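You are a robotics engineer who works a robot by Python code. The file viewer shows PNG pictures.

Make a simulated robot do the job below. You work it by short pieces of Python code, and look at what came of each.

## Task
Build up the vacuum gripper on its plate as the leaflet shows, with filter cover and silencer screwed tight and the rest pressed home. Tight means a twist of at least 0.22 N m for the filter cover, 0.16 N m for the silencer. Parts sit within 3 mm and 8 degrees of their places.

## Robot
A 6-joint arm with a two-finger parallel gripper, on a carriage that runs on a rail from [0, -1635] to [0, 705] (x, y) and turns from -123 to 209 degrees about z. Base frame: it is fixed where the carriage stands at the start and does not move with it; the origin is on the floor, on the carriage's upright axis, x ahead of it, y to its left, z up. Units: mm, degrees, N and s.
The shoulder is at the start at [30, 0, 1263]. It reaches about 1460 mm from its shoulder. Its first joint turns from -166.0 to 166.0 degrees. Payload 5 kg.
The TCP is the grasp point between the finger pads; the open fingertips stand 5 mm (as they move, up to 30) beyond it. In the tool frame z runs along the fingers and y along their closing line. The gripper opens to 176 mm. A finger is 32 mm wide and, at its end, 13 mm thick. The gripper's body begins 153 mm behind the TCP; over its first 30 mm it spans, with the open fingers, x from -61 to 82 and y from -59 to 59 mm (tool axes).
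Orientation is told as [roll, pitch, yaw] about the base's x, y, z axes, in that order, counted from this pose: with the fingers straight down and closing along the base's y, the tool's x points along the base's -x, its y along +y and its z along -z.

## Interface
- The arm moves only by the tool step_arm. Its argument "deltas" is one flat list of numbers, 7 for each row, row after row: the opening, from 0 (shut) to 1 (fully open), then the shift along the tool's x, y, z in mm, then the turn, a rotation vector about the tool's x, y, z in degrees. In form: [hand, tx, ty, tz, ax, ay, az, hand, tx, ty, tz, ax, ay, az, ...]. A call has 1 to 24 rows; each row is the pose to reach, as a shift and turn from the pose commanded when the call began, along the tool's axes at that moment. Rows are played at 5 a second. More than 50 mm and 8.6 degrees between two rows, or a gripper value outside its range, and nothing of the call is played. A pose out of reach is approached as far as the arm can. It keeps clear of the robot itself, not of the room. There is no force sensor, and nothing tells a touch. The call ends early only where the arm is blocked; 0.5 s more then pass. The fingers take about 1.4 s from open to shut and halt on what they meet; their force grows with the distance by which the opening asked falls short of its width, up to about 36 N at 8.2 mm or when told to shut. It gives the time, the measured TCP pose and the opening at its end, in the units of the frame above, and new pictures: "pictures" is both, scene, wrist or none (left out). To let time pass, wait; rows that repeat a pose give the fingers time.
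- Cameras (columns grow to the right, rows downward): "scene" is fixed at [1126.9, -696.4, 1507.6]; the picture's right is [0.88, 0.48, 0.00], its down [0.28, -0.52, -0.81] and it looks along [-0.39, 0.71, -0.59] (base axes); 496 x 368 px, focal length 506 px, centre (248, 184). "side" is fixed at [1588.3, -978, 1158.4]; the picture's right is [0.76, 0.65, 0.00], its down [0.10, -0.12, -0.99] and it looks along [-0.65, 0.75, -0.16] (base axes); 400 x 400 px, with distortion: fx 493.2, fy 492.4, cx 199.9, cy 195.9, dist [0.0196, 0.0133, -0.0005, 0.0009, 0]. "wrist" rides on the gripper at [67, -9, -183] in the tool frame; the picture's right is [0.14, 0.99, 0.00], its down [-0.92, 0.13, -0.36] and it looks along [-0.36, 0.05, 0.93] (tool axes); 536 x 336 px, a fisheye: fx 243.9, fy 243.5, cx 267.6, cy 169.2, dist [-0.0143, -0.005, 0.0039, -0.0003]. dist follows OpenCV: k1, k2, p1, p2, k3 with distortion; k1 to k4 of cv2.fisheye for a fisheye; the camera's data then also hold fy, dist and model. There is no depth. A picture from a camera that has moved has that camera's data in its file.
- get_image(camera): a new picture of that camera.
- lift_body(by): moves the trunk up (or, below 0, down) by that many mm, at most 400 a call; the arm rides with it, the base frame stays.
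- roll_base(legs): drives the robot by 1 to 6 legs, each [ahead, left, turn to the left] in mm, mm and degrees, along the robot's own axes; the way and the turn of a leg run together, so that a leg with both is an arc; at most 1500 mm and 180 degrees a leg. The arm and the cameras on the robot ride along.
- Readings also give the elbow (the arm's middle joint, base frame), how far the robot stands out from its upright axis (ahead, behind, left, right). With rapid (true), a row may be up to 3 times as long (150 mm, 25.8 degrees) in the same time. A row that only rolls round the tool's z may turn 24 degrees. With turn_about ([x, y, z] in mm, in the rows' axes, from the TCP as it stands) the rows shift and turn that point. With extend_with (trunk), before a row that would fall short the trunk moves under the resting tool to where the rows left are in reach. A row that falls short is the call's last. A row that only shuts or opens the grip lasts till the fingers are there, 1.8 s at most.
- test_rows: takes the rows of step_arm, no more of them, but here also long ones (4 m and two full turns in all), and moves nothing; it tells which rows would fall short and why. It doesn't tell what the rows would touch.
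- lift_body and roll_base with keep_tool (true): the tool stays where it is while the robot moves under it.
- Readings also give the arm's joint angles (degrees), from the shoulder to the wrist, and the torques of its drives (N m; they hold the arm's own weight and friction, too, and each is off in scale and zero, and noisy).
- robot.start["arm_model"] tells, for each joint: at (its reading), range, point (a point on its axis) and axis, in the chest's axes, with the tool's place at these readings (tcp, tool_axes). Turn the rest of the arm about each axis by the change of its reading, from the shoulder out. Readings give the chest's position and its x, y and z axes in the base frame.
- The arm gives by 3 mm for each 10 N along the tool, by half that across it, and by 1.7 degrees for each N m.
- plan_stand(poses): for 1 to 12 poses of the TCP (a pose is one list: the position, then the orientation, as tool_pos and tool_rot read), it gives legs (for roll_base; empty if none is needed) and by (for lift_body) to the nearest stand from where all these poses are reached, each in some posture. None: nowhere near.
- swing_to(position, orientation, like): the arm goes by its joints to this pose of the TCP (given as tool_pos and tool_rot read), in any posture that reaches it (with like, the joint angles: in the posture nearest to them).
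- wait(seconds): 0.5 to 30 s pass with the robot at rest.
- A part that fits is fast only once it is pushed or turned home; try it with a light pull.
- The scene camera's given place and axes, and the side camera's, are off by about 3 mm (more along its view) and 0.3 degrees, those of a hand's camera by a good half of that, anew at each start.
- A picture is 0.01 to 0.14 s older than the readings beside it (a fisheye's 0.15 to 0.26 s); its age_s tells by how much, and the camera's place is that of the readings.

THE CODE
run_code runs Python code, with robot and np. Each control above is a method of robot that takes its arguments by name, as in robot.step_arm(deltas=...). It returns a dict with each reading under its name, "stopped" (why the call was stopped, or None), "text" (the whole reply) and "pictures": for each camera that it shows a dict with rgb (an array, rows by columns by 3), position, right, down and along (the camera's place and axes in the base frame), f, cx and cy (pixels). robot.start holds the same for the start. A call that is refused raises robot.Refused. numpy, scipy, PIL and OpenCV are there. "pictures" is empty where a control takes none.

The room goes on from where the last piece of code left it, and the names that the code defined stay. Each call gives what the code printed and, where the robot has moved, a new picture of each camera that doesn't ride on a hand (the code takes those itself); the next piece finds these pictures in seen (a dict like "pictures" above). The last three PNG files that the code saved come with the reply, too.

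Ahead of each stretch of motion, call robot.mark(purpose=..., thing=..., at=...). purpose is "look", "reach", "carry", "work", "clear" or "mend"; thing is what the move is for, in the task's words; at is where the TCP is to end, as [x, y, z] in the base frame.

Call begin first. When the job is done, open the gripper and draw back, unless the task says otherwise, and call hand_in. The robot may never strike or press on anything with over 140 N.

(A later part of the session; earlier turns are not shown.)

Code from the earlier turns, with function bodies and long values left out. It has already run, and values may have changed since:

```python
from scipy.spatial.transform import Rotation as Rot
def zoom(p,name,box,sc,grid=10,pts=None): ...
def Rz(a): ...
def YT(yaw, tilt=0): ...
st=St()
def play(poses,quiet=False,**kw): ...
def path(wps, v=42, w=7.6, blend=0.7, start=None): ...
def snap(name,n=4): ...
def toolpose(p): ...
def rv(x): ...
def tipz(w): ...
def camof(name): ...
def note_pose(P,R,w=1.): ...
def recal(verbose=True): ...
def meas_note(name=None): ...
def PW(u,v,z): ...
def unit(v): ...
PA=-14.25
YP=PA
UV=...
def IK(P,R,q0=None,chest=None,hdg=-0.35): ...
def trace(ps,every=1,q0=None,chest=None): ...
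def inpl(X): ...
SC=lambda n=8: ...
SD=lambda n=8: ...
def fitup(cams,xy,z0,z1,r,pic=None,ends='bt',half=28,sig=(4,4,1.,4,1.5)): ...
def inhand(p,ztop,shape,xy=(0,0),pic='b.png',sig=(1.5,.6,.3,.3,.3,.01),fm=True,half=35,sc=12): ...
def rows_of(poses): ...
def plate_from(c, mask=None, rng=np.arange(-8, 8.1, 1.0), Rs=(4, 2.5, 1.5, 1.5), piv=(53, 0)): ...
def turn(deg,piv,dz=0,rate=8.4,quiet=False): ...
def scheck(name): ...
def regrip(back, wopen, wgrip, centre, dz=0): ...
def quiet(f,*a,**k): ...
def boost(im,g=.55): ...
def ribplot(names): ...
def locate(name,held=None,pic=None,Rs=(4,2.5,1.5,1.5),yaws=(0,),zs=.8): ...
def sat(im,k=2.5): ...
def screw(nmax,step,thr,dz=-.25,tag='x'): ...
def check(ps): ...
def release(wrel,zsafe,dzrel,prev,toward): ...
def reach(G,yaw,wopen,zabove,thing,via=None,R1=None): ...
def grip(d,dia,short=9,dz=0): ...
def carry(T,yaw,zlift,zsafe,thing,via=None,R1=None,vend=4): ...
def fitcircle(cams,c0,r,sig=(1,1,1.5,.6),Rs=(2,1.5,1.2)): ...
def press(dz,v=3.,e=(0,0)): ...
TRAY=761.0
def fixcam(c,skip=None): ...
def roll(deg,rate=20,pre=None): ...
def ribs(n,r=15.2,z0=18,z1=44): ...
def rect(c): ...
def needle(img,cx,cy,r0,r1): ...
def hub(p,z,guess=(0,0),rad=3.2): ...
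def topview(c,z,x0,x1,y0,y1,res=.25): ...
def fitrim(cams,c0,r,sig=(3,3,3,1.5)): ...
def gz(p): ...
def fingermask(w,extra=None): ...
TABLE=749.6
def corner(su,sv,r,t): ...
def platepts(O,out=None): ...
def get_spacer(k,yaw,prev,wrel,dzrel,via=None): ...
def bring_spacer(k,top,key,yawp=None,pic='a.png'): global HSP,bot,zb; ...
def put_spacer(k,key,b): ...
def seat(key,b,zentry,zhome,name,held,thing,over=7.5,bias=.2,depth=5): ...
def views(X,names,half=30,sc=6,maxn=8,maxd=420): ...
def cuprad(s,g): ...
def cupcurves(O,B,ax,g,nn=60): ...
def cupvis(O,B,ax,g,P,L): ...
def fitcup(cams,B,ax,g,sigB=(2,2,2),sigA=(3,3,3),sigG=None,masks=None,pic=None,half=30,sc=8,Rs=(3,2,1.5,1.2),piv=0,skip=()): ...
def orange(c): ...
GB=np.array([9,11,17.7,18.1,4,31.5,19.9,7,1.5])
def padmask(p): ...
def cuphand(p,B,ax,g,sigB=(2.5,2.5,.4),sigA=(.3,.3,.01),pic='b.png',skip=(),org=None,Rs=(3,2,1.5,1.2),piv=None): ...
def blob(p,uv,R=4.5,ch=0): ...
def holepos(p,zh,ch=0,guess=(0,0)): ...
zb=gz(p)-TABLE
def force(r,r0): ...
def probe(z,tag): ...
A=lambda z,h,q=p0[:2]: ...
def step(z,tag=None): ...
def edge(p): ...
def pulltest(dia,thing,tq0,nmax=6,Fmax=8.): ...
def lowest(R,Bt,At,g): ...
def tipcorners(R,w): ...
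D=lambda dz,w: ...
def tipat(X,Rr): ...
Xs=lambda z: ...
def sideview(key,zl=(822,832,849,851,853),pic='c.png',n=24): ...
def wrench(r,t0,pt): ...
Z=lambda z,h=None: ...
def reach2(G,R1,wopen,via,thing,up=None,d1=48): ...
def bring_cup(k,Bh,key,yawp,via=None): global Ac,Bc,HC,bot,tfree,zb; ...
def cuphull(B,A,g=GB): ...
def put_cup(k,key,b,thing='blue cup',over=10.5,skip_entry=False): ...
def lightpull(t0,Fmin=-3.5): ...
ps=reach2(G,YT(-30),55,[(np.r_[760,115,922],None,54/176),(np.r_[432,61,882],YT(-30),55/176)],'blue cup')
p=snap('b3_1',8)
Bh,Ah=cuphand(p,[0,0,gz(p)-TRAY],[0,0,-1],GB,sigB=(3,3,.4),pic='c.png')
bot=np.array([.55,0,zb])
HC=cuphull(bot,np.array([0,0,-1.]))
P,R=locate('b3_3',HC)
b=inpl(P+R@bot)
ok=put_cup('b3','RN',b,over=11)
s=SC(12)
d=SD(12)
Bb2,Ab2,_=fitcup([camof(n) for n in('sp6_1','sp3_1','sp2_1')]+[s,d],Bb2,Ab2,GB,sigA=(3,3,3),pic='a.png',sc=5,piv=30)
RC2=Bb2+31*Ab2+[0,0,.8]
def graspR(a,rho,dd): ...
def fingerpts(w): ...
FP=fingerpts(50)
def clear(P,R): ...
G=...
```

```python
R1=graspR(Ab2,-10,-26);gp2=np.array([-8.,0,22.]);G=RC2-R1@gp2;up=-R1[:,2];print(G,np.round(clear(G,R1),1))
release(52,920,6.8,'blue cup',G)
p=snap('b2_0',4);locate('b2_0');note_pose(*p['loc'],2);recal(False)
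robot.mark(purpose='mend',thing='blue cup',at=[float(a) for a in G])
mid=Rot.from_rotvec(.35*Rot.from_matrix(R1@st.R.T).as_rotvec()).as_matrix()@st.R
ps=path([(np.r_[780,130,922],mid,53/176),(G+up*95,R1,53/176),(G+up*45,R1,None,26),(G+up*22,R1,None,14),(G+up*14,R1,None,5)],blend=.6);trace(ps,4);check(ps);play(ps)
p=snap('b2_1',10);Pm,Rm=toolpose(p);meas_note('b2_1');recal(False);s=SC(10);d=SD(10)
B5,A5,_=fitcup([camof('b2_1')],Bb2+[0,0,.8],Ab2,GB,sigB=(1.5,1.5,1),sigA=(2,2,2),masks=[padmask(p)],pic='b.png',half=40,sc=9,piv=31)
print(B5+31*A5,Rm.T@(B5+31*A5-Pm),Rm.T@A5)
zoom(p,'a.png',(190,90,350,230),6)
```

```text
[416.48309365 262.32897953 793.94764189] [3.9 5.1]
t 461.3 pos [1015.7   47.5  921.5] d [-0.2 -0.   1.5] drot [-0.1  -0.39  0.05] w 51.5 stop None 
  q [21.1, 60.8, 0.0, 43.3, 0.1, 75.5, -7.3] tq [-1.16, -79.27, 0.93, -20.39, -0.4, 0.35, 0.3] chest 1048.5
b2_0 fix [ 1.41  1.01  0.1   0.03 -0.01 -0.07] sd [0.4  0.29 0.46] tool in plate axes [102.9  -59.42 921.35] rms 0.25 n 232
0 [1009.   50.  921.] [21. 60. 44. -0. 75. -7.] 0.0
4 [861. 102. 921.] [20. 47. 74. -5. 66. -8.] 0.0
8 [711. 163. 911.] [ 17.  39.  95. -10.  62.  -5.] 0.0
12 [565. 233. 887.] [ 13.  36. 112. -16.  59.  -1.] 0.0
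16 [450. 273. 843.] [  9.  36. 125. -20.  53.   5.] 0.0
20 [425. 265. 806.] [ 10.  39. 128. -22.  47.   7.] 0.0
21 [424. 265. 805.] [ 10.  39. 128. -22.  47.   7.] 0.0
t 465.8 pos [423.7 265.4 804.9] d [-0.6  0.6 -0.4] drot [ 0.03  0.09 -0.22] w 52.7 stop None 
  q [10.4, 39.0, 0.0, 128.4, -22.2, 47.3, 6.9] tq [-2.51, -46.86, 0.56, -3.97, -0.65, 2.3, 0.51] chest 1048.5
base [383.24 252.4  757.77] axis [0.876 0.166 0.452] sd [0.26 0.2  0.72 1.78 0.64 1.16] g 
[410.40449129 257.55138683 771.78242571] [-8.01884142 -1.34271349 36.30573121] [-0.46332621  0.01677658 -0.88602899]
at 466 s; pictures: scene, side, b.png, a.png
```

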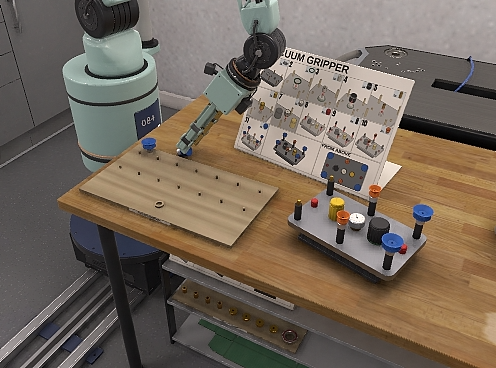

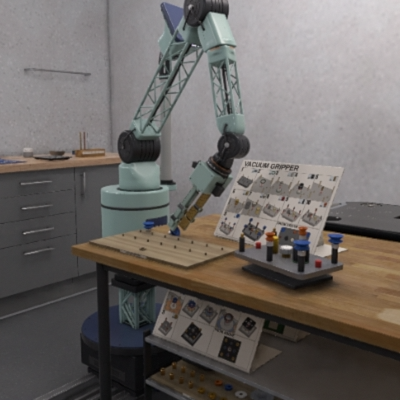

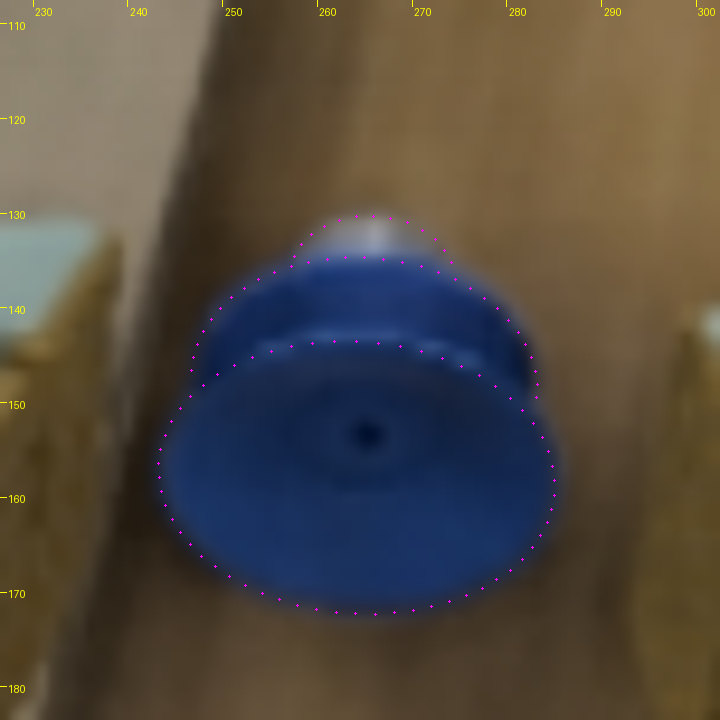

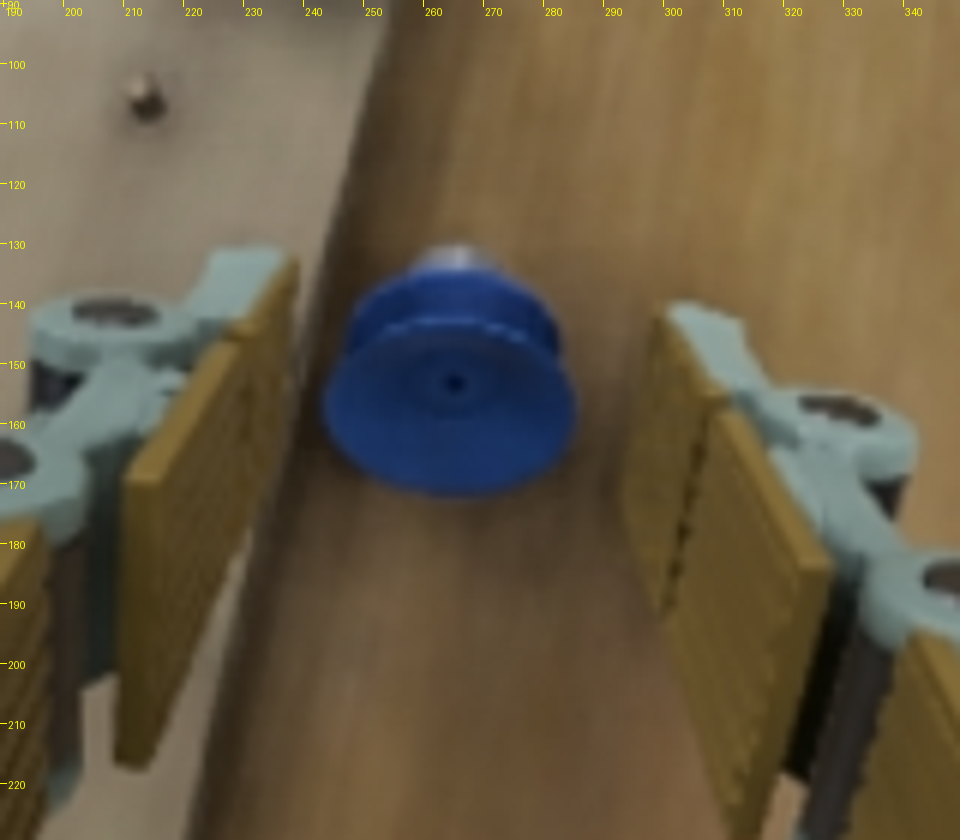

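```python
R=st.R.copy();dl=Rm.T@(B5+31*A5-Pm)-gp2;G=.5*(st.p+R@dl+Pm+Rm@dl);print(dl,np.round(clear(G,R),1));p0=st.p.copy()
r=play([(p0+(G-p0)*.45,R,51/176),(p0+(G-p0)*.85,R,50/176),(G,R,48/176),(G,R,41/176),(G,R,31/176),(G,R,31/176)])
p=snap('b2_2',10);Pm,Rm=toolpose(p)
Bc,Ac=cuphand(p,Rm.T@(B5-Pm),Rm.T@A5,GB,sigB=(2,1,1),sigA=(2,3,2),piv=31);print(Bc+31*Ac,np.degrees(np.arctan2(Ac[0],-Ac[2])))
```

```text
[-0.01884142 -1.34271349 14.30573121] [3.9 5.3]
t 467.6 pos [415.9 262.3 793.5] d [-0.4  1.  -0.6] drot [ 0.03  0.07 -0.19] w 39.5 stop None 
  q [10.9, 39.9, 0.0, 129.2, -23.2, 45.7, 7.7] tq [-0.34, -47.46, 1.23, -3.6, -0.59, 2.26, 0.41] chest 1048.5
base [ 5.08 -0.68 50.28] axis [-0.421  0.015 -0.907] sd [0.3  0.26 0.82 1.35 0.74 1.86] g 
[-7.95743911 -0.21477287 22.15554612] -24.87231991083222
at 468 s; pictures: scene, side, b.png
```

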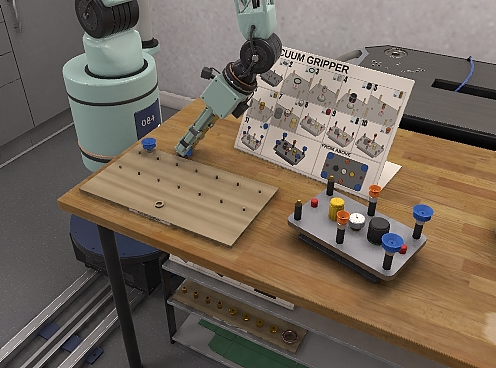

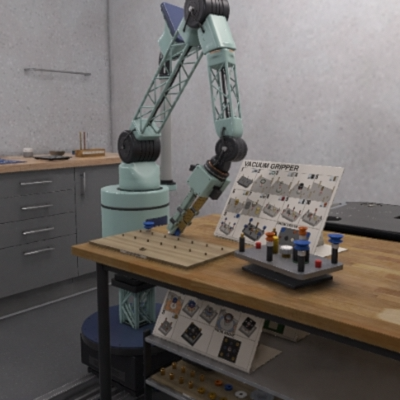

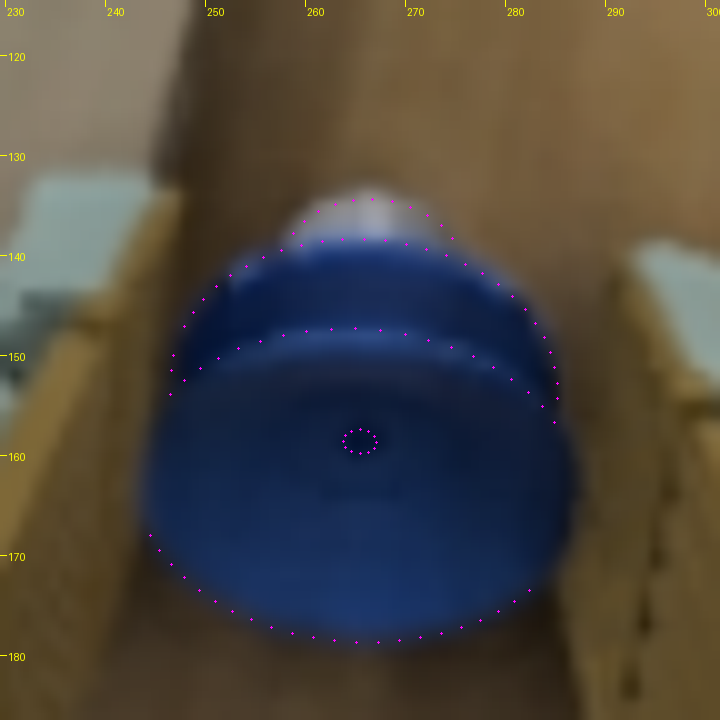

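```python
def upright(yaw,A):
    R0y=YT(yaw,0);a=R0y@A;ax=np.cross(a,[0,0,1.]);return rv(unit(ax)*np.degrees(np.arccos(a[2])))@R0y
Ac=unit(np.array([-.432,.012,-.902]));Bc=np.array([-8,-.15,22.2])-31*Ac
R4=upright(-15,Ac);T=PW(*UV['LF'],854)-R4@Bc
robot.mark(purpose='carry',thing='blue cup',at=[float(a) for a in T])
p0=st.p.copy();R=st.R;sl=lambda u:Rot.from_rotvec(u*Rot.from_matrix(R4@R.T).as_rotvec()).as_matrix()@R
ps=path([(p0+[3,1,14],R,None,12),(p0+[20,2,56],sl(.08),None,26),(np.r_[640,235,915],sl(.62),None),(T+[-26,3,24],R4,None),(T+[0,0,17],R4,None,16),(T+[0,0,7],R4,None,12),(T,R4,None,4)],blend=.6)
trace(ps,2);print([(P_+R_@Bc).round().tolist() for P_,R_,_ in ps[::3]])
check(ps);r=play(ps);tfree=r['joint torques']
p=snap('b2_3',10);HC=cuphull(Bc,Ac)
P,R=locate('b2_3',HC,'a.png')
B2,A2=cuphand(p,Bc,Ac,GB,sigB=(1,.5,.5),sigA=(1,2,1),piv=31);print(inpl(P+R@B2),Rz(-PA)@R@A2,inpl(P+R@Bc))
sideview('LF',(822,832,843,856,858,860))
```

```text
0 [417. 261. 796.] [ 11.  40. 129. -23.  46.   8.] 0.0
2 [426. 263. 825.] [ 11.  36. 129. -22.  47.   6.] 0.0
4 [470. 259. 861.] [ 12.  31. 127. -19.  45.   4.] 0.0
6 [545. 248. 885.] [ 14.  28. 124. -16.  40.   3.] 0.0
8 [620. 238. 909.] [ 15.  26. 122. -11.  32.   2.] 0.0
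10 [700. 231. 919.] [ 15.  27. 120.  -6.  22.   1.] 0.0
12 [778. 225. 924.] [ 16.  28. 118.   3.  11.  -4.] 0.0
14 [819. 221. 919.] [ 15.  31. 115.   6.   9.  -6.] 0.0
16 [824. 221. 905.] [ 15.  32. 115.   7.   8.  -7.] 0.0
18 [824. 221. 902.] [ 15.  32. 115.   7.   7.  -7.] 0.0
[[384.0, 252.0, 758.0], [409.0, 254.0, 806.0], [529.0, 242.0, 837.0], [660.0, 229.0, 866.0], [792.0, 221.0, 876.0], [840.0, 216.0, 863.0], [840.0, 216.0, 854.0]]
t 471.7 pos [822.9 221.2 901. ] d [-0.6  0.5 -0.6] drot [ 0.06  0.08 -0.21] w 39.5 stop None 
  q [15.1, 32.3, 0.0, 114.8, 6.1, 7.4, -6.2] tq [-0.73, -48.99, 2.47, -14.31, -0.39, -1.35, 0.5] chest 1048.5
b2_3 fix [ 0.52  0.28 -0.   -0.01 -0.   -0.02] sd [0.28 0.23 0.42] tool in plate axes [-126.63   60.73  901.61] rms 0.34 n 409
base [ 5.27 -0.75 50.34] axis [-0.428  0.023 -0.903] sd [0.17 0.16 0.47 0.71 0.52 0.94] g 
[-109.69   60.26  853.91] [-0.00299101  0.01185125  0.9999253 ] [-109.88   60.49  854.03]
scene  dir in plate [0.85 0.52 0.  ]
822 [ 88  68  70  66  38  27  33  32  29  33  -2  76 194 172 173]
832 [144 149 149 168  58  -1  16  28  28  33  21  56  78  48  59]
843 [60 71 85 77 73 74 50 51 28 52 82 79 82 81 81]
856 [60 57 90 98 81 74 80 80 81 91 94 88 92 89 83]
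858 [84 85 86 79 89 40 33 46 41 52 53 56 74 89 94]
860 [106 103  94  89 114  33  -4  22  29  38  33  35  51  70  88]
side  dir in plate [0.69 0.72 0.  ]
822 [ 36  36  35  35  42  63  98 124 136 139 137 140 139 110  73]
832 [ 87  88  89  86  86  90  99 113  96  52  55 102 153 162 130]
843 [165 164 165 165 158 132  89  57  59  97 145 165 162 161 163]
856 [165 168 150 109  91  91  94  93  91  89  94 116 141 155 160]
858 [165 169 151 110  89  86  87  87  85  85  92 114 134 140 145]
860 [167 170 153 115  91  82  77  72  69  70  79  99 116 119 113]
at 472 s; pictures: scene, side, a.png, b.png, c.png
```

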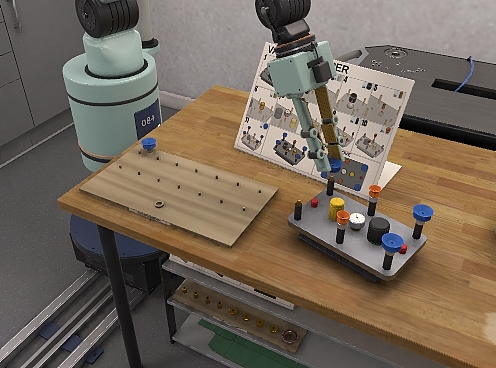

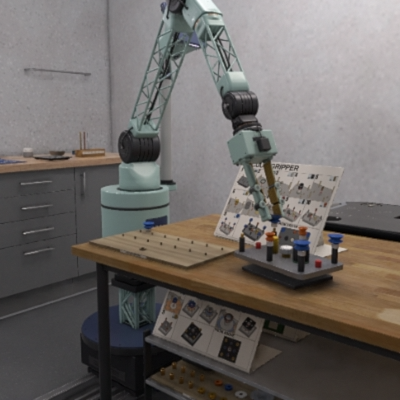

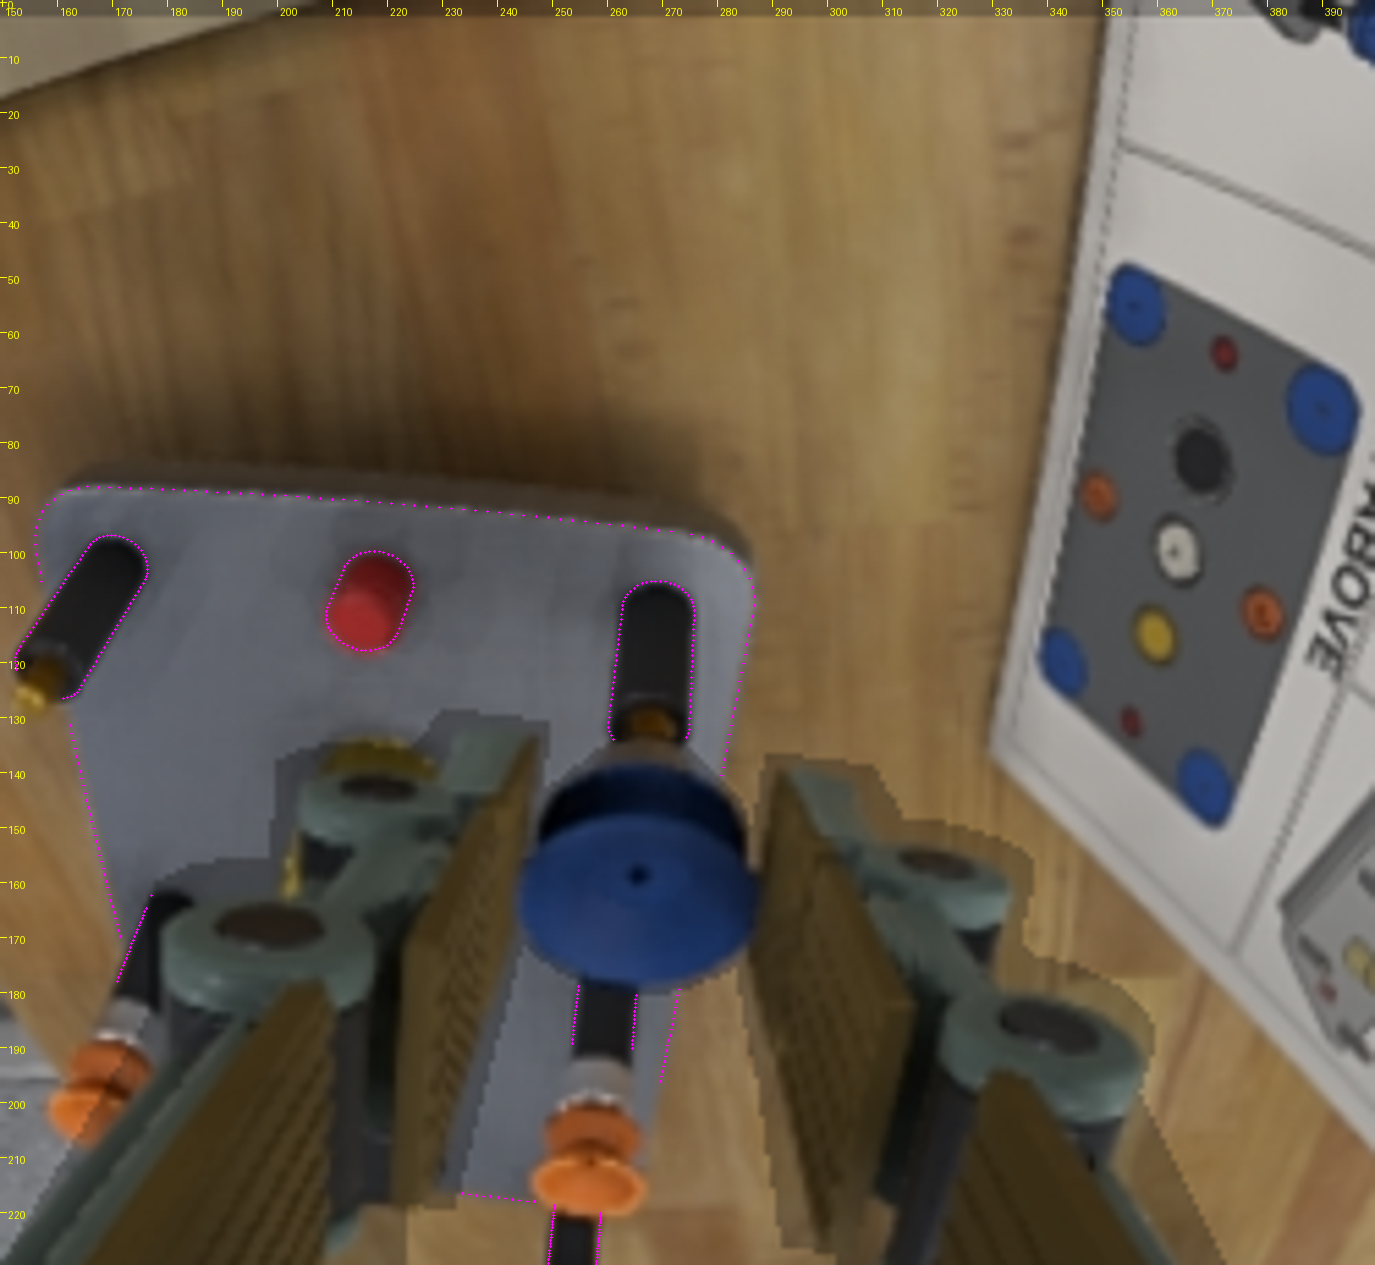

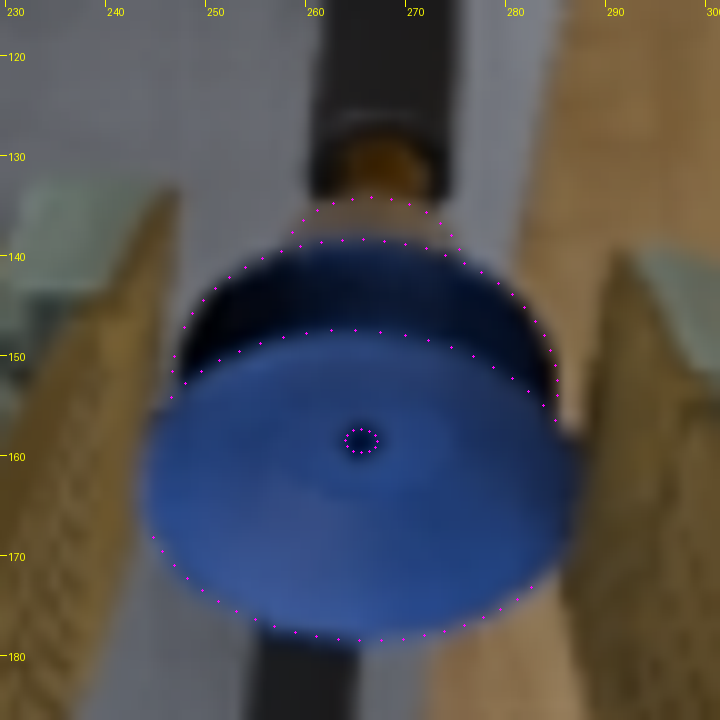

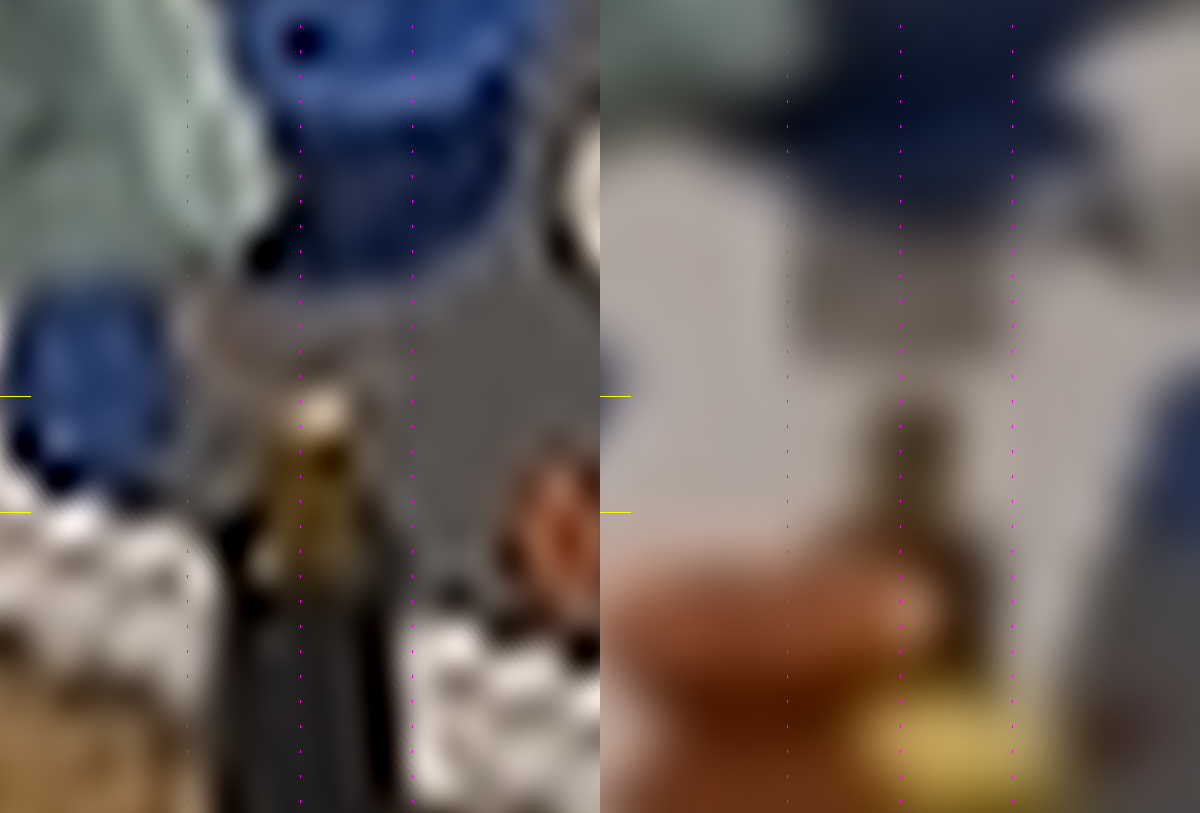

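```python
b=np.array([-110.6,59.85,854.1]);bot=R.T@(PW(*b)-P)
ok=put_cup('b2','LF',b,over=9);print(ok)
```

```text
t 473.1 pos [824.7 221.5 891.1] d [ 0.7  0.6 -0.7] drot [ 0.06  0.08 -0.21] w 39.5 stop None 
  q [15.0, 33.1, 0.0, 115.0, 6.5, 6.4, -6.6] tq [-0.35, -52.43, 0.79, -13.58, -0.17, -1.32, 0.33] chest 1048.5
b2_4 fix [ 0.65 -0.03  1.49 -0.03 -0.02  0.01] sd [0.28 0.23 0.43] tool in plate axes [-125.76   61.17  892.33] rms 0.36 n 422
  part at [-109.75   60.29  844.81] F [ 2.3  0.3 -4.2]
t 474.3 pos [823.5 220.1 885.4] d [-0.5 -0.8  8.6] drot [-0.29 -0.86 -0.25] w 39.5 stop None 
  q [15.0, 33.5, 0.0, 115.8, 9.9, 4.3, -10.0] tq [-2.95, -35.51, 1.23, -6.1, 0.18, 1.33, -0.05] chest 1047.5
b2_5 fix [ 1.37  1.15  0.7  -0.01 -0.01 -0.01] sd [0.27 0.23 0.43] tool in plate axes [-126.13   60.93  886.27] rms 0.35 n 416
  part at [-109.32   59.98  839.04] F [-0.3 -2.6 16.5] [16.4 19.2]
True
at 474 s; pictures: scene, side
```

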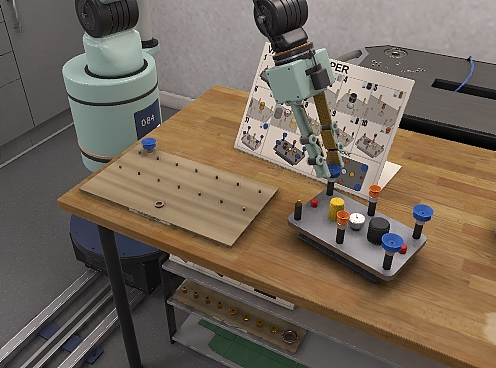

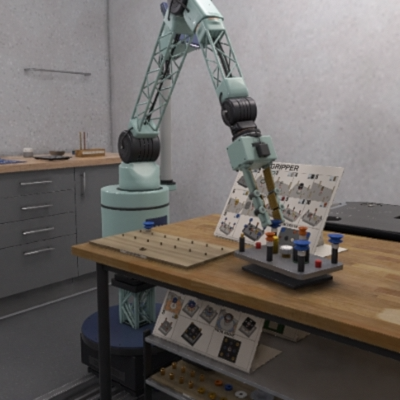

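```python
R=st.R.copy();p0=st.p.copy();z1=st.last['tool_pos'][2];Z=lambda z,h:(np.r_[p0[:2],z],R,h/176);up=-R[:,2];pr=np.r_[p0[:2],z1-2]
robot.mark(purpose='clear',thing='blue cup',at=[float(a) for a in pr+up*24+[-8,0,16]])
ps=[Z(z1-5.5,41),Z(z1-2.5,52),Z(z1-2,52)];ps+=path([(pr+up*14+[0,0,4],R,52/176,14),(pr+up*24+[-8,0,16],R,52/176,24)],start=ps[-1],blend=.4);play(ps)
p=snap('b1_0',6);P,Rl=locate('b1_0');note_pose(P,Rl,2);recal(False)
R1=YT(-37,-22);gp1=np.array([-2.,0,17.]);RC1=np.array([317,212.3,TRAY+31]);G=RC1-R1@gp1;up=-R1[:,2]
mid=Rot.from_rotvec(.75*Rot.from_matrix(R1@st.R.T).as_rotvec()).as_matrix()@st.R
ps=reach2(G,R1,55,[(np.r_[520,212,895],mid,55/176),(G+up*72+[12,0,0],R1,None)],'blue cup',up=up,d1=45);trace(ps,2);print(min((P_+tipcorners(R_,55))[:,2].min() for P_,R_,_ in ps)-TRAY)
play(ps)
p=snap('b1_1',10);meas_note('b1_1');recal(False);Pm,Rm=toolpose(p)
Bh,Ah=cuphand(p,Rm.T@(np.array([317,212.3,TRAY])-Pm),Rm.T@[0,0,1.],GB,sigB=(3,3,1),sigA=(.2,.2,.2));print(Pm+Rm@Bh,Bh+31*Ah)
```

```text
t 476.2 pos [805.2 223.  921.6] d [-0.7 -0.3  0.6] drot [-0.06  0.   -0.05] w 51.9 stop None 
  q [15.2, 29.8, 0.0, 116.7, 6.0, 7.9, -6.2] tq [-1.43, -48.46, 0.18, -14.71, -0.43, -1.24, 0.57] chest 1047.8
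b1_0 fix [ 0.23  0.66 -0.25  0.01  0.03 -0.01] sd [0.34 0.32 0.47] tool in plate axes [-145.79   59.    920.83] rms 0.35 n 403
0 [799. 223. 920.] [ 15.  30. 117.   6.   9.  -7.] 0.0
2 [724. 220. 914.] [ 18.  28. 119.   5.  18.  -3.] 0.0
4 [641. 217. 906.] [ 20.  26. 121.   5.  27.  -1.] 0.0
6 [562. 214. 899.] [ 24.  26. 123.   5.  35.   1.] 0.0
8 [479. 207. 890.] [ 28.  26. 127.   4.  40.   1.] 0.0
10 [401. 199. 881.] [ 33.  26. 132.   2.  41.   0.] 0.0
12 [339. 198. 856.] [ 37.  27. 136.  -0.  38.  -0.] 0.0
14 [325. 206. 823.] [ 37.  30. 139.  -0.  33.  -0.] 0.0
16 [321. 209. 809.] [ 37.  32. 140.  -0.  30.  -0.] 0.0
17 [321. 210. 809.] [ 37.  32. 140.  -0.  30.  -0.] 0.0
13.950787988240108
t 479.9 pos [320.4 208.6 807.9] d [-0.2 -1.  -0.6] drot [-0.06 -0.08 -0.2 ] w 54.7 stop None 
  q [37.3, 31.8, 0.0, 140.0, -0.6, 30.0, 0.0] tq [-1.77, -40.12, 1.57, -3.56, -0.53, 1.56, 0.44] chest 1047.8
base [-12.66   0.92  45.56] axis [ 0.373 -0.002 -0.928] sd [0.27 0.13 0.71 0.2  0.2  0.2 ] g 
[316.13730282 212.41113779 761.25362401] [-1.10599158  0.8575707  16.79308822]
at 480 s; pictures: scene, side, b.png
```

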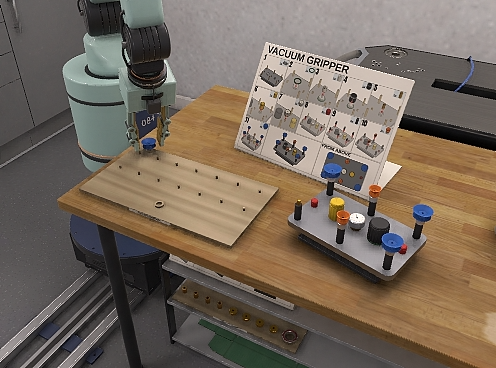

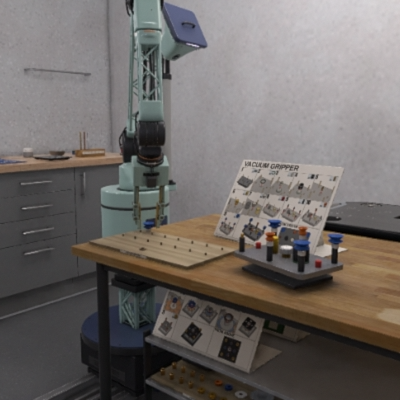

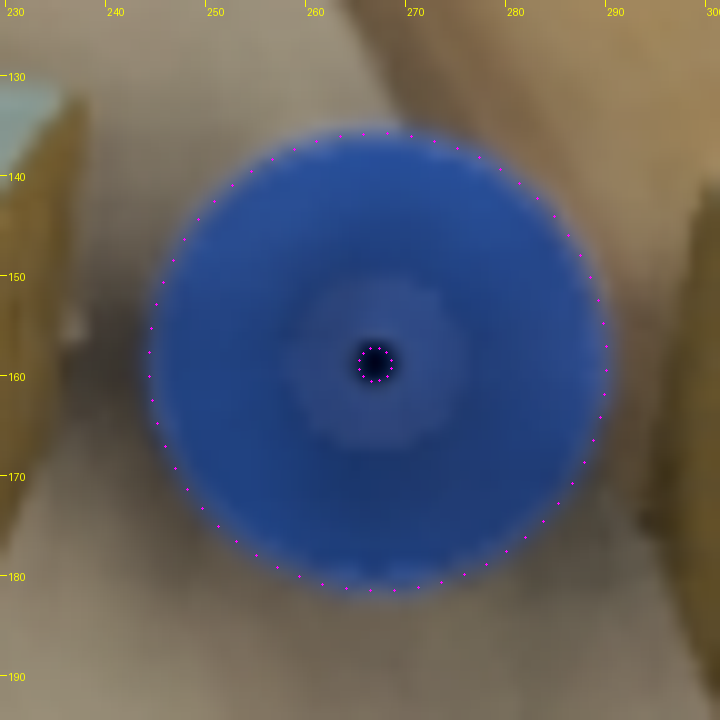

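```python
grip([0,.85],40,9)
p=snap('b1_2',10);Pm,Rm=toolpose(p)
Bc,Ac=cuphand(p,Rm.T@(np.array([316.2,212.4,TRAY])-Pm),Rm.T@[0,0,1.],GB,sigB=(2,2,.5),sigA=(.3,.3,.3),pic=None)
R4=upright(-23,Ac);T=PW(*UV['LN'],853.5)-R4@Bc
robot.mark(purpose='carry',thing='blue cup',at=[float(a) for a in T])
p0=st.p.copy();R=st.R;d=unit(np.r_[T[:2]-p0[:2],0])
ps=path([(p0+[0,0,12],R,None,14),(p0+[0,0,52]+d*10,R,None,26),(np.r_[p0[:2],905]+d*170,None,None),(T+[0,0,22]-d*24,R4,None),(T+[0,0,16],R4,None,16),(T+[0,0,7],R4,None,12),(T,R4,None,4)],blend=.6)
print([(P_+R_@Bc).round().tolist() for P_,R_,_ in ps[::2]])
check(ps);r=play(ps);tfree=r['joint torques']
p=snap('b1_3',10);HC=cuphull(Bc,Ac)
P,R=locate('b1_3',HC,'a.png')
B2,A2=cuphand(p,Bc,Ac,GB,sigB=(1,.5,.5),sigA=(1,1,1),piv=31);print(inpl(P+R@B2),Rz(-PA)@R@A2,inpl(P+R@Bc))
sideview('LN',(822,832,843,855,857,859))
```

```text
t 481.7 pos [322.1 210.  809.3] d [ 1.1 -0.1  0.9] drot [-0.1  -0.16 -0.2 ] w 39.0 stop None 
  q [37.1, 31.8, 0.0, 140.1, -0.5, 30.0, 0.1] tq [-1.66, -38.59, 0.76, -3.98, -0.45, 1.5, 0.52] chest 1047.8
base [-13.17   0.21  46.92] axis [ 0.372 -0.002 -0.928] sd [0.2  0.16 0.46 0.3  0.3  0.3 ] g 
[[317.0, 213.0, 762.0], [324.0, 212.0, 801.0], [387.0, 197.0, 829.0], [465.0, 180.0, 851.0], [545.0, 161.0, 860.0], [624.0, 143.0, 865.0], [706.0, 124.0, 870.0], [783.0, 106.0, 875.0], [810.0, 100.0, 864.0], [810.0, 100.0, 854.0]]
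t 485.9 pos [815.2  98.2 901.7] d [ 0.3  0.6 -0.3] drot [ 0.22 -0.02 -0.26] w 39.0 stop None 
  q [22.9, 53.0, 0.0, 66.4, 0.0, 82.5, -0.1] tq [-0.94, -71.66, 3.0, -17.97, -0.43, 1.51, 0.4] chest 1047.8
b1_3 fix [-0.7  -0.19  0.28  0.02 -0.    0.01] sd [0.32 0.32 0.5 ] tool in plate axes [-105.72  -60.89  902.46] rms 0.22 n 163
base [-13.24   0.2   46.94] axis [ 0.371 -0.004 -0.929] sd [0.21 0.15 0.49 0.68 0.76 0.96] g 
[-110.83  -59.8   853.97] [ 0.00156158 -0.00562808  0.99998294] [-110.88  -59.78  854.01]
scene  dir in plate [0.81 0.58 0.  ]
822 [ 97  95 103  96  36  24  34  28  26  27  13  59 178 143 145]
832 [103 100 105 107  44  52  54  33  33  31  -1  72 163 144 144]
843 [117 117 114 107 129 120  23  49  62  55 134 121 109 116 114]
855 [107  89  89  99  92  70  62  68  71  73  81  78 106 121 117]
857 [104  89  89  98  89  51  43  62  65  68  70  79 104 152 125]
859 [ 99  93  92  93 108  53  11  30  34  40  41  52  81 132 128]
side  dir in plate [0.64 0.77 0.  ]
822 [ 97  99 101  82  50  30  27  28  26  28  50  84 116 131 138]
832 [147 147 144 116  73  38  28  28  26  29  59 107 148 160 162]
843 [166 166 167 168 162 137  94  67  65  81 102  98  74  57  47]
855 [170 169 163 139 111  94  91  92  91  91  91  90  89  88  88]
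857 [171 170 162 134 103  86  86  87  88  89  89  89  89  88  88]
859 [170 170 162 133 101  86  85  86  87  90  90  89  88  88  88]
at 486 s; pictures: scene, side, a.png, b.png, c.png
```

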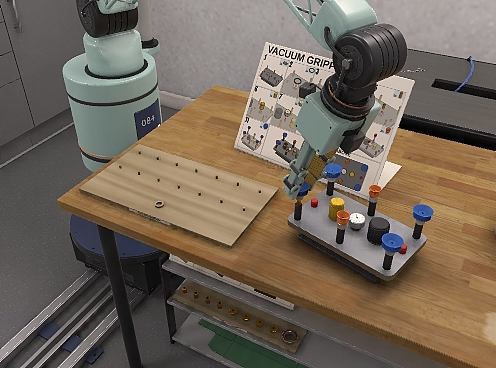

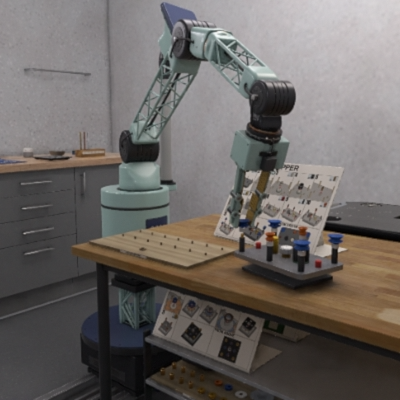

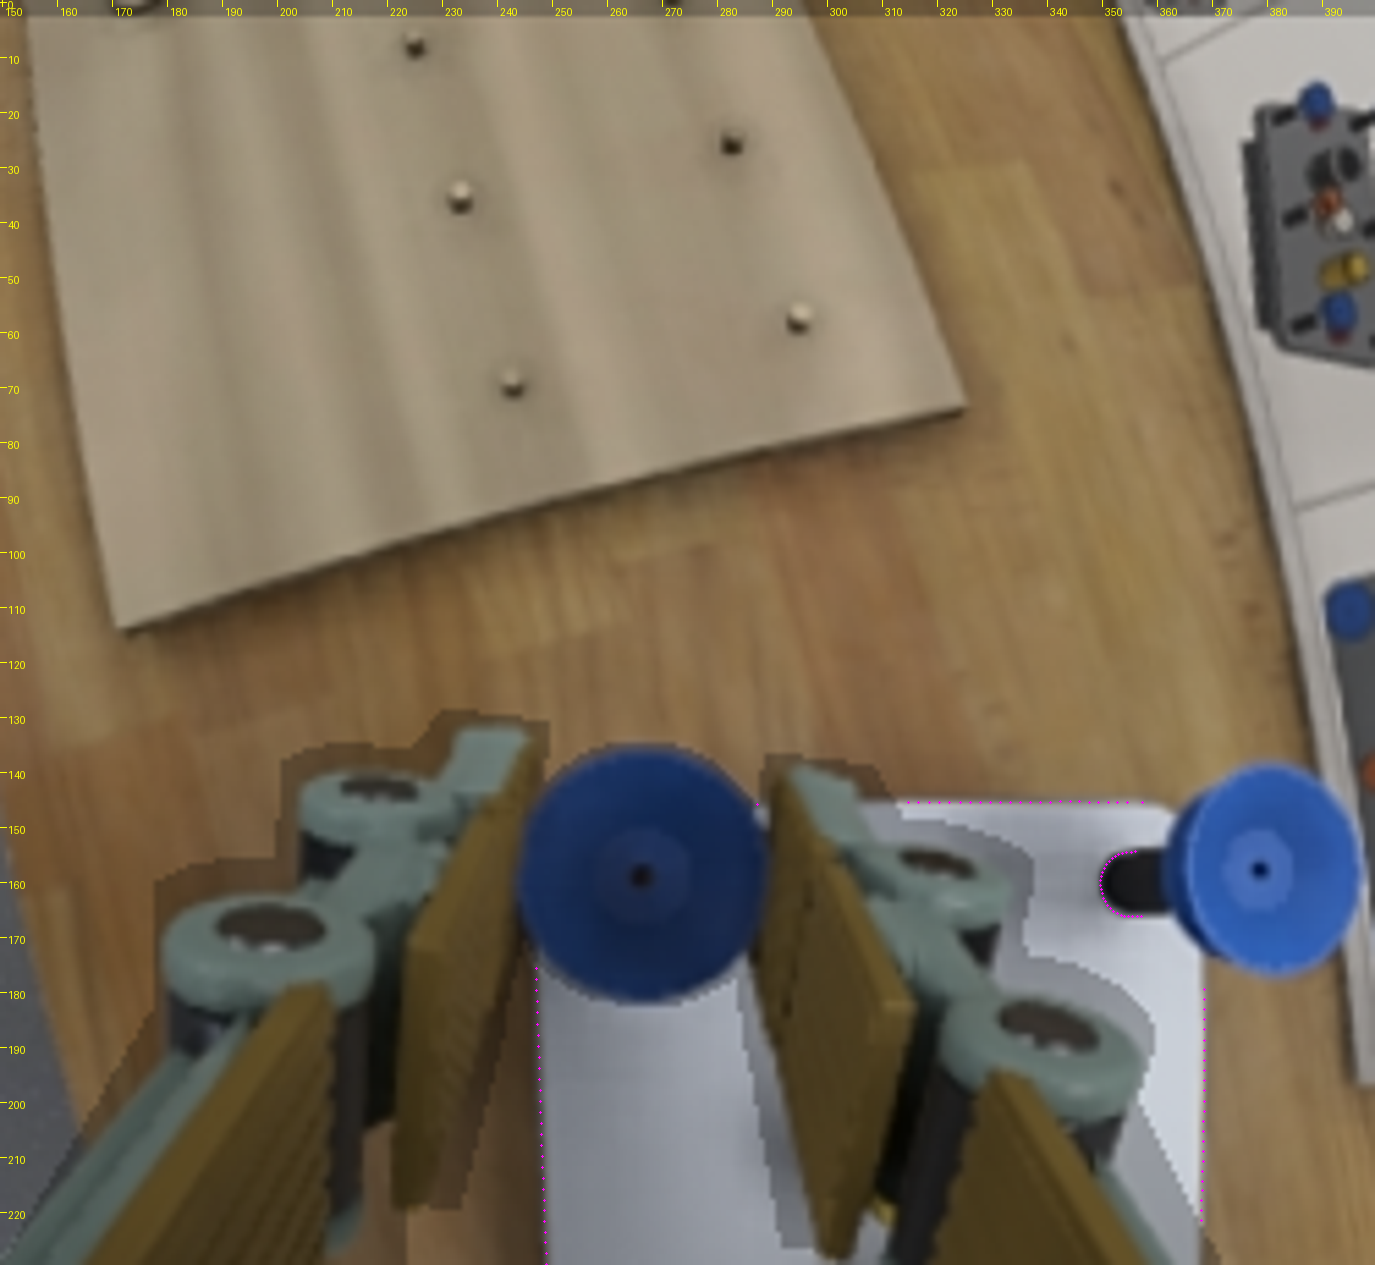

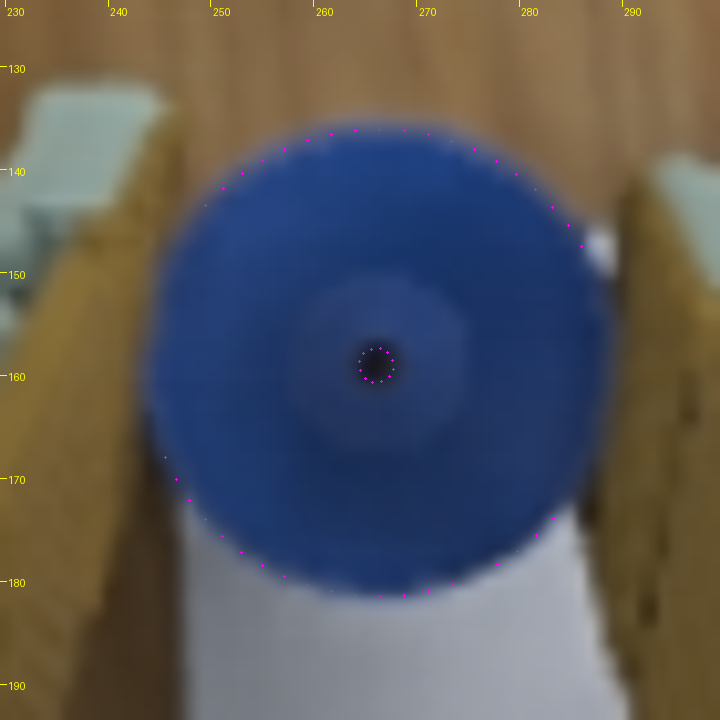

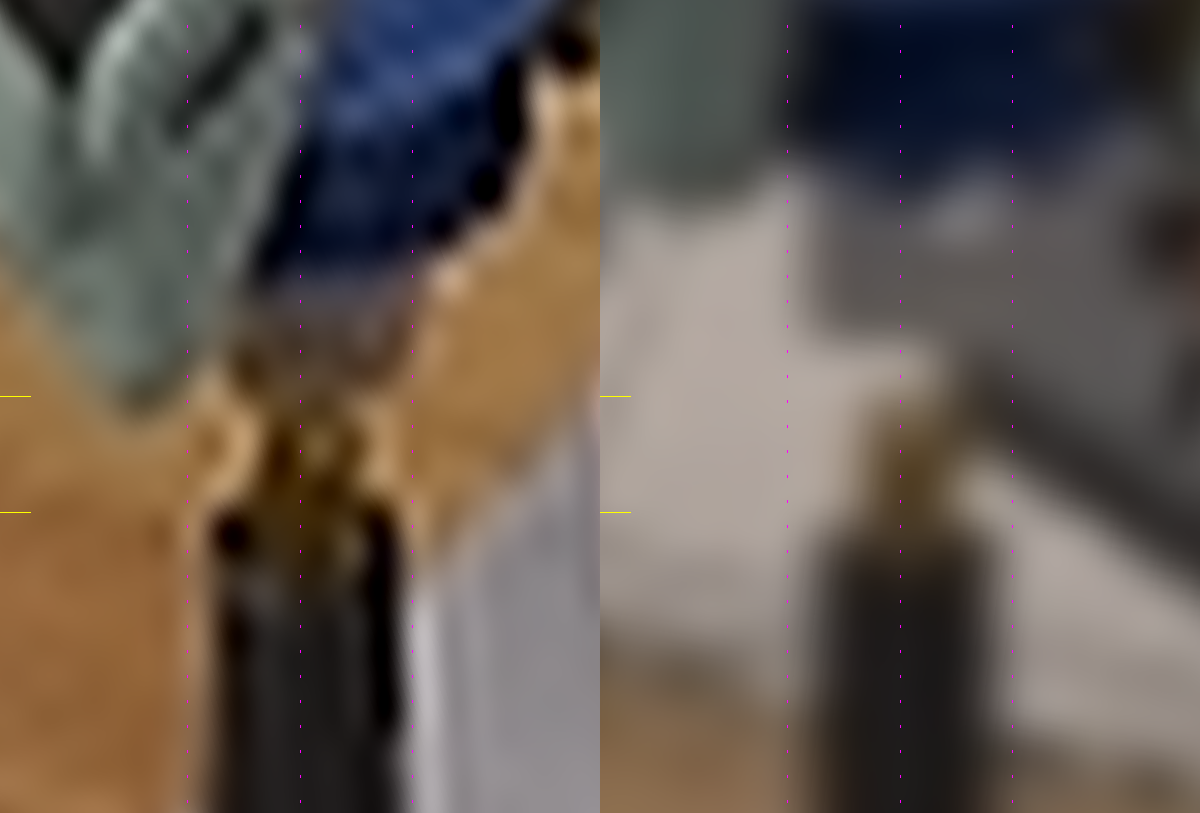

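```python
b=np.array([-110.5,-59.7,854.2]);bot=R.T@(PW(*b)-P)
ok=put_cup('b1','LN',b,over=9.5);print(ok)
```

```text
t 487.3 pos [814.7  97.5 892.3] d [-0.4  0.4  0.2] drot [ 0.22 -0.02 -0.26] w 39.0 stop None 
  q [22.9, 53.5, 0.0, 66.6, 0.1, 81.8, -0.1] tq [-0.91, -71.11, 1.53, -17.76, -0.7, 1.43, 0.64] chest 1047.8
b1_4 fix [-0.39 -0.22 -1.31 -0.01  0.02  0.02] sd [0.31 0.3  0.55] tool in plate axes [-105.38  -61.32  891.22] rms 0.29 n 170
  part at [-110.17  -60.12  842.96] F [0.1 0.6 0.7]
t 488.6 pos [814.9  96.5 886.2] d [-0.2 -0.6  7.8] drot [ 0.26  0.07 -0.06] w 39.0 stop None 
  q [22.9, 53.9, 0.0, 66.5, 0.1, 81.5, -0.3] tq [2.39, -56.41, 1.68, -13.67, -1.73, -1.85, 0.54] chest 1049.2
b1_5 fix [-0.16  1.25 -1.22  0.    0.01  0.02] sd [0.28 0.29 0.53] tool in plate axes [-104.82  -61.25  885.41] rms 0.25 n 176
  part at [-109.69  -60.06  837.17] F [-2.   3.9 18.8] [17.8 14.1]
True
at 489 s; pictures: scene, side
```

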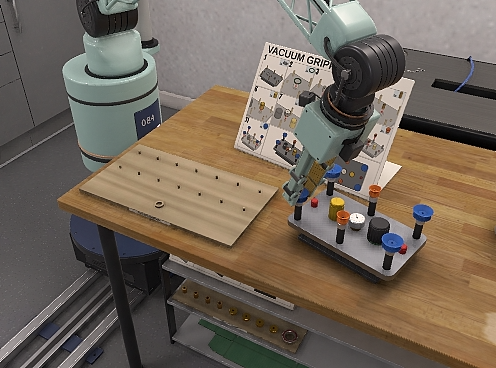

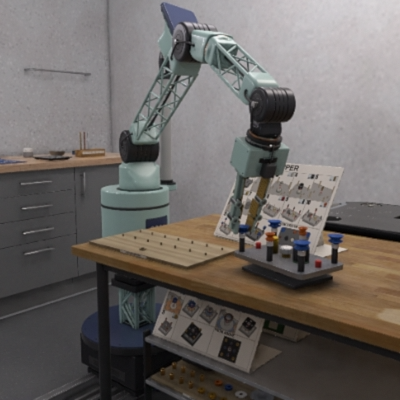

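```python
R=st.R.copy();p0=st.p.copy();z1=st.last['tool_pos'][2];Z=lambda z,h:(np.r_[p0[:2],z],R,h/176);up=-R[:,2];pr=np.r_[p0[:2],z1-2]
robot.mark(purpose='clear',thing='blue cup',at=[float(a) for a in pr+up*20+[0,0,24]])
ps=[Z(z1-5,41),Z(z1-2.5,52),Z(z1-2,52)];ps+=path([(pr+up*14+[0,0,4],R,52/176,14),(pr+up*20+[0,0,24],R,52/176,24)],start=ps[-1],blend=.4);play(ps)
G=PW(*UV['nC'],828+28.1);R1=YT(YP)
robot.mark(purpose='reach',thing='gauge',at=[float(a) for a in G])
ps=path([(np.r_[G[:2]-[14,4],930],R1,0,30),(np.r_[G[:2],912],R1,0,14),(G+[0,0,12],R1,0,18),(G+[0,0,5],R1,0,5)],blend=.5);check(ps)
print([(np.round(P_).tolist(),round(h*176)) for P_,_,h in ps]);r=play(ps);tfree=r['joint torques']
p=snap('gz1',6);P,Rl=locate('gz1',None,'a.png');print(inpl(P+Rl@[0,0,28.1]))
```

```text
t 490.5 pos [822.2  93.8 927.6] d [ 0.2 -0.4  0.8] drot [ 0.15 -0.21 -0.16] w 52.0 stop None 
  q [22.9, 52.7, 0.0, 63.7, -0.1, 85.3, -0.2] tq [-2.28, -71.2, 1.7, -18.14, -0.69, 1.58, 0.44] chest 1047.4
[([828.0, 96.0, 927.0], 49), ([853.0, 105.0, 928.0], 35), ([881.0, 114.0, 929.0], 20), ([908.0, 123.0, 929.0], 6), ([923.0, 128.0, 924.0], 0), ([930.0, 130.0, 913.0], 0), ([932.0, 131.0, 898.0], 0), ([932.0, 131.0, 881.0], 0), ([932.0, 131.0, 867.0], 0), ([932.0, 131.0, 862.0], 0), ([932.0, 131.0, 861.0], 0)]
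t 492.8 pos [931.8 131.5 861.9] d [0.  0.6 0.8] drot [-0.12 -0.07  0.15] w 0.2 stop None 
  q [18.2, 51.3, 0.0, 72.5, -0.1, 56.2, -4.3] tq [-1.26, -71.3, -0.35, -16.47, -0.58, 0.22, 0.42] chest 1047.4
gz1 fix [-0.12 -0.66  1.04  0.02  0.07  0.02] sd [0.2  0.18 0.3 ] tool in plate axes [ -0.32   0.05 862.53] rms 0.28 n 271
[ -0.33  -0.01 834.43]
at 493 s; pictures: scene, side, a.png
```

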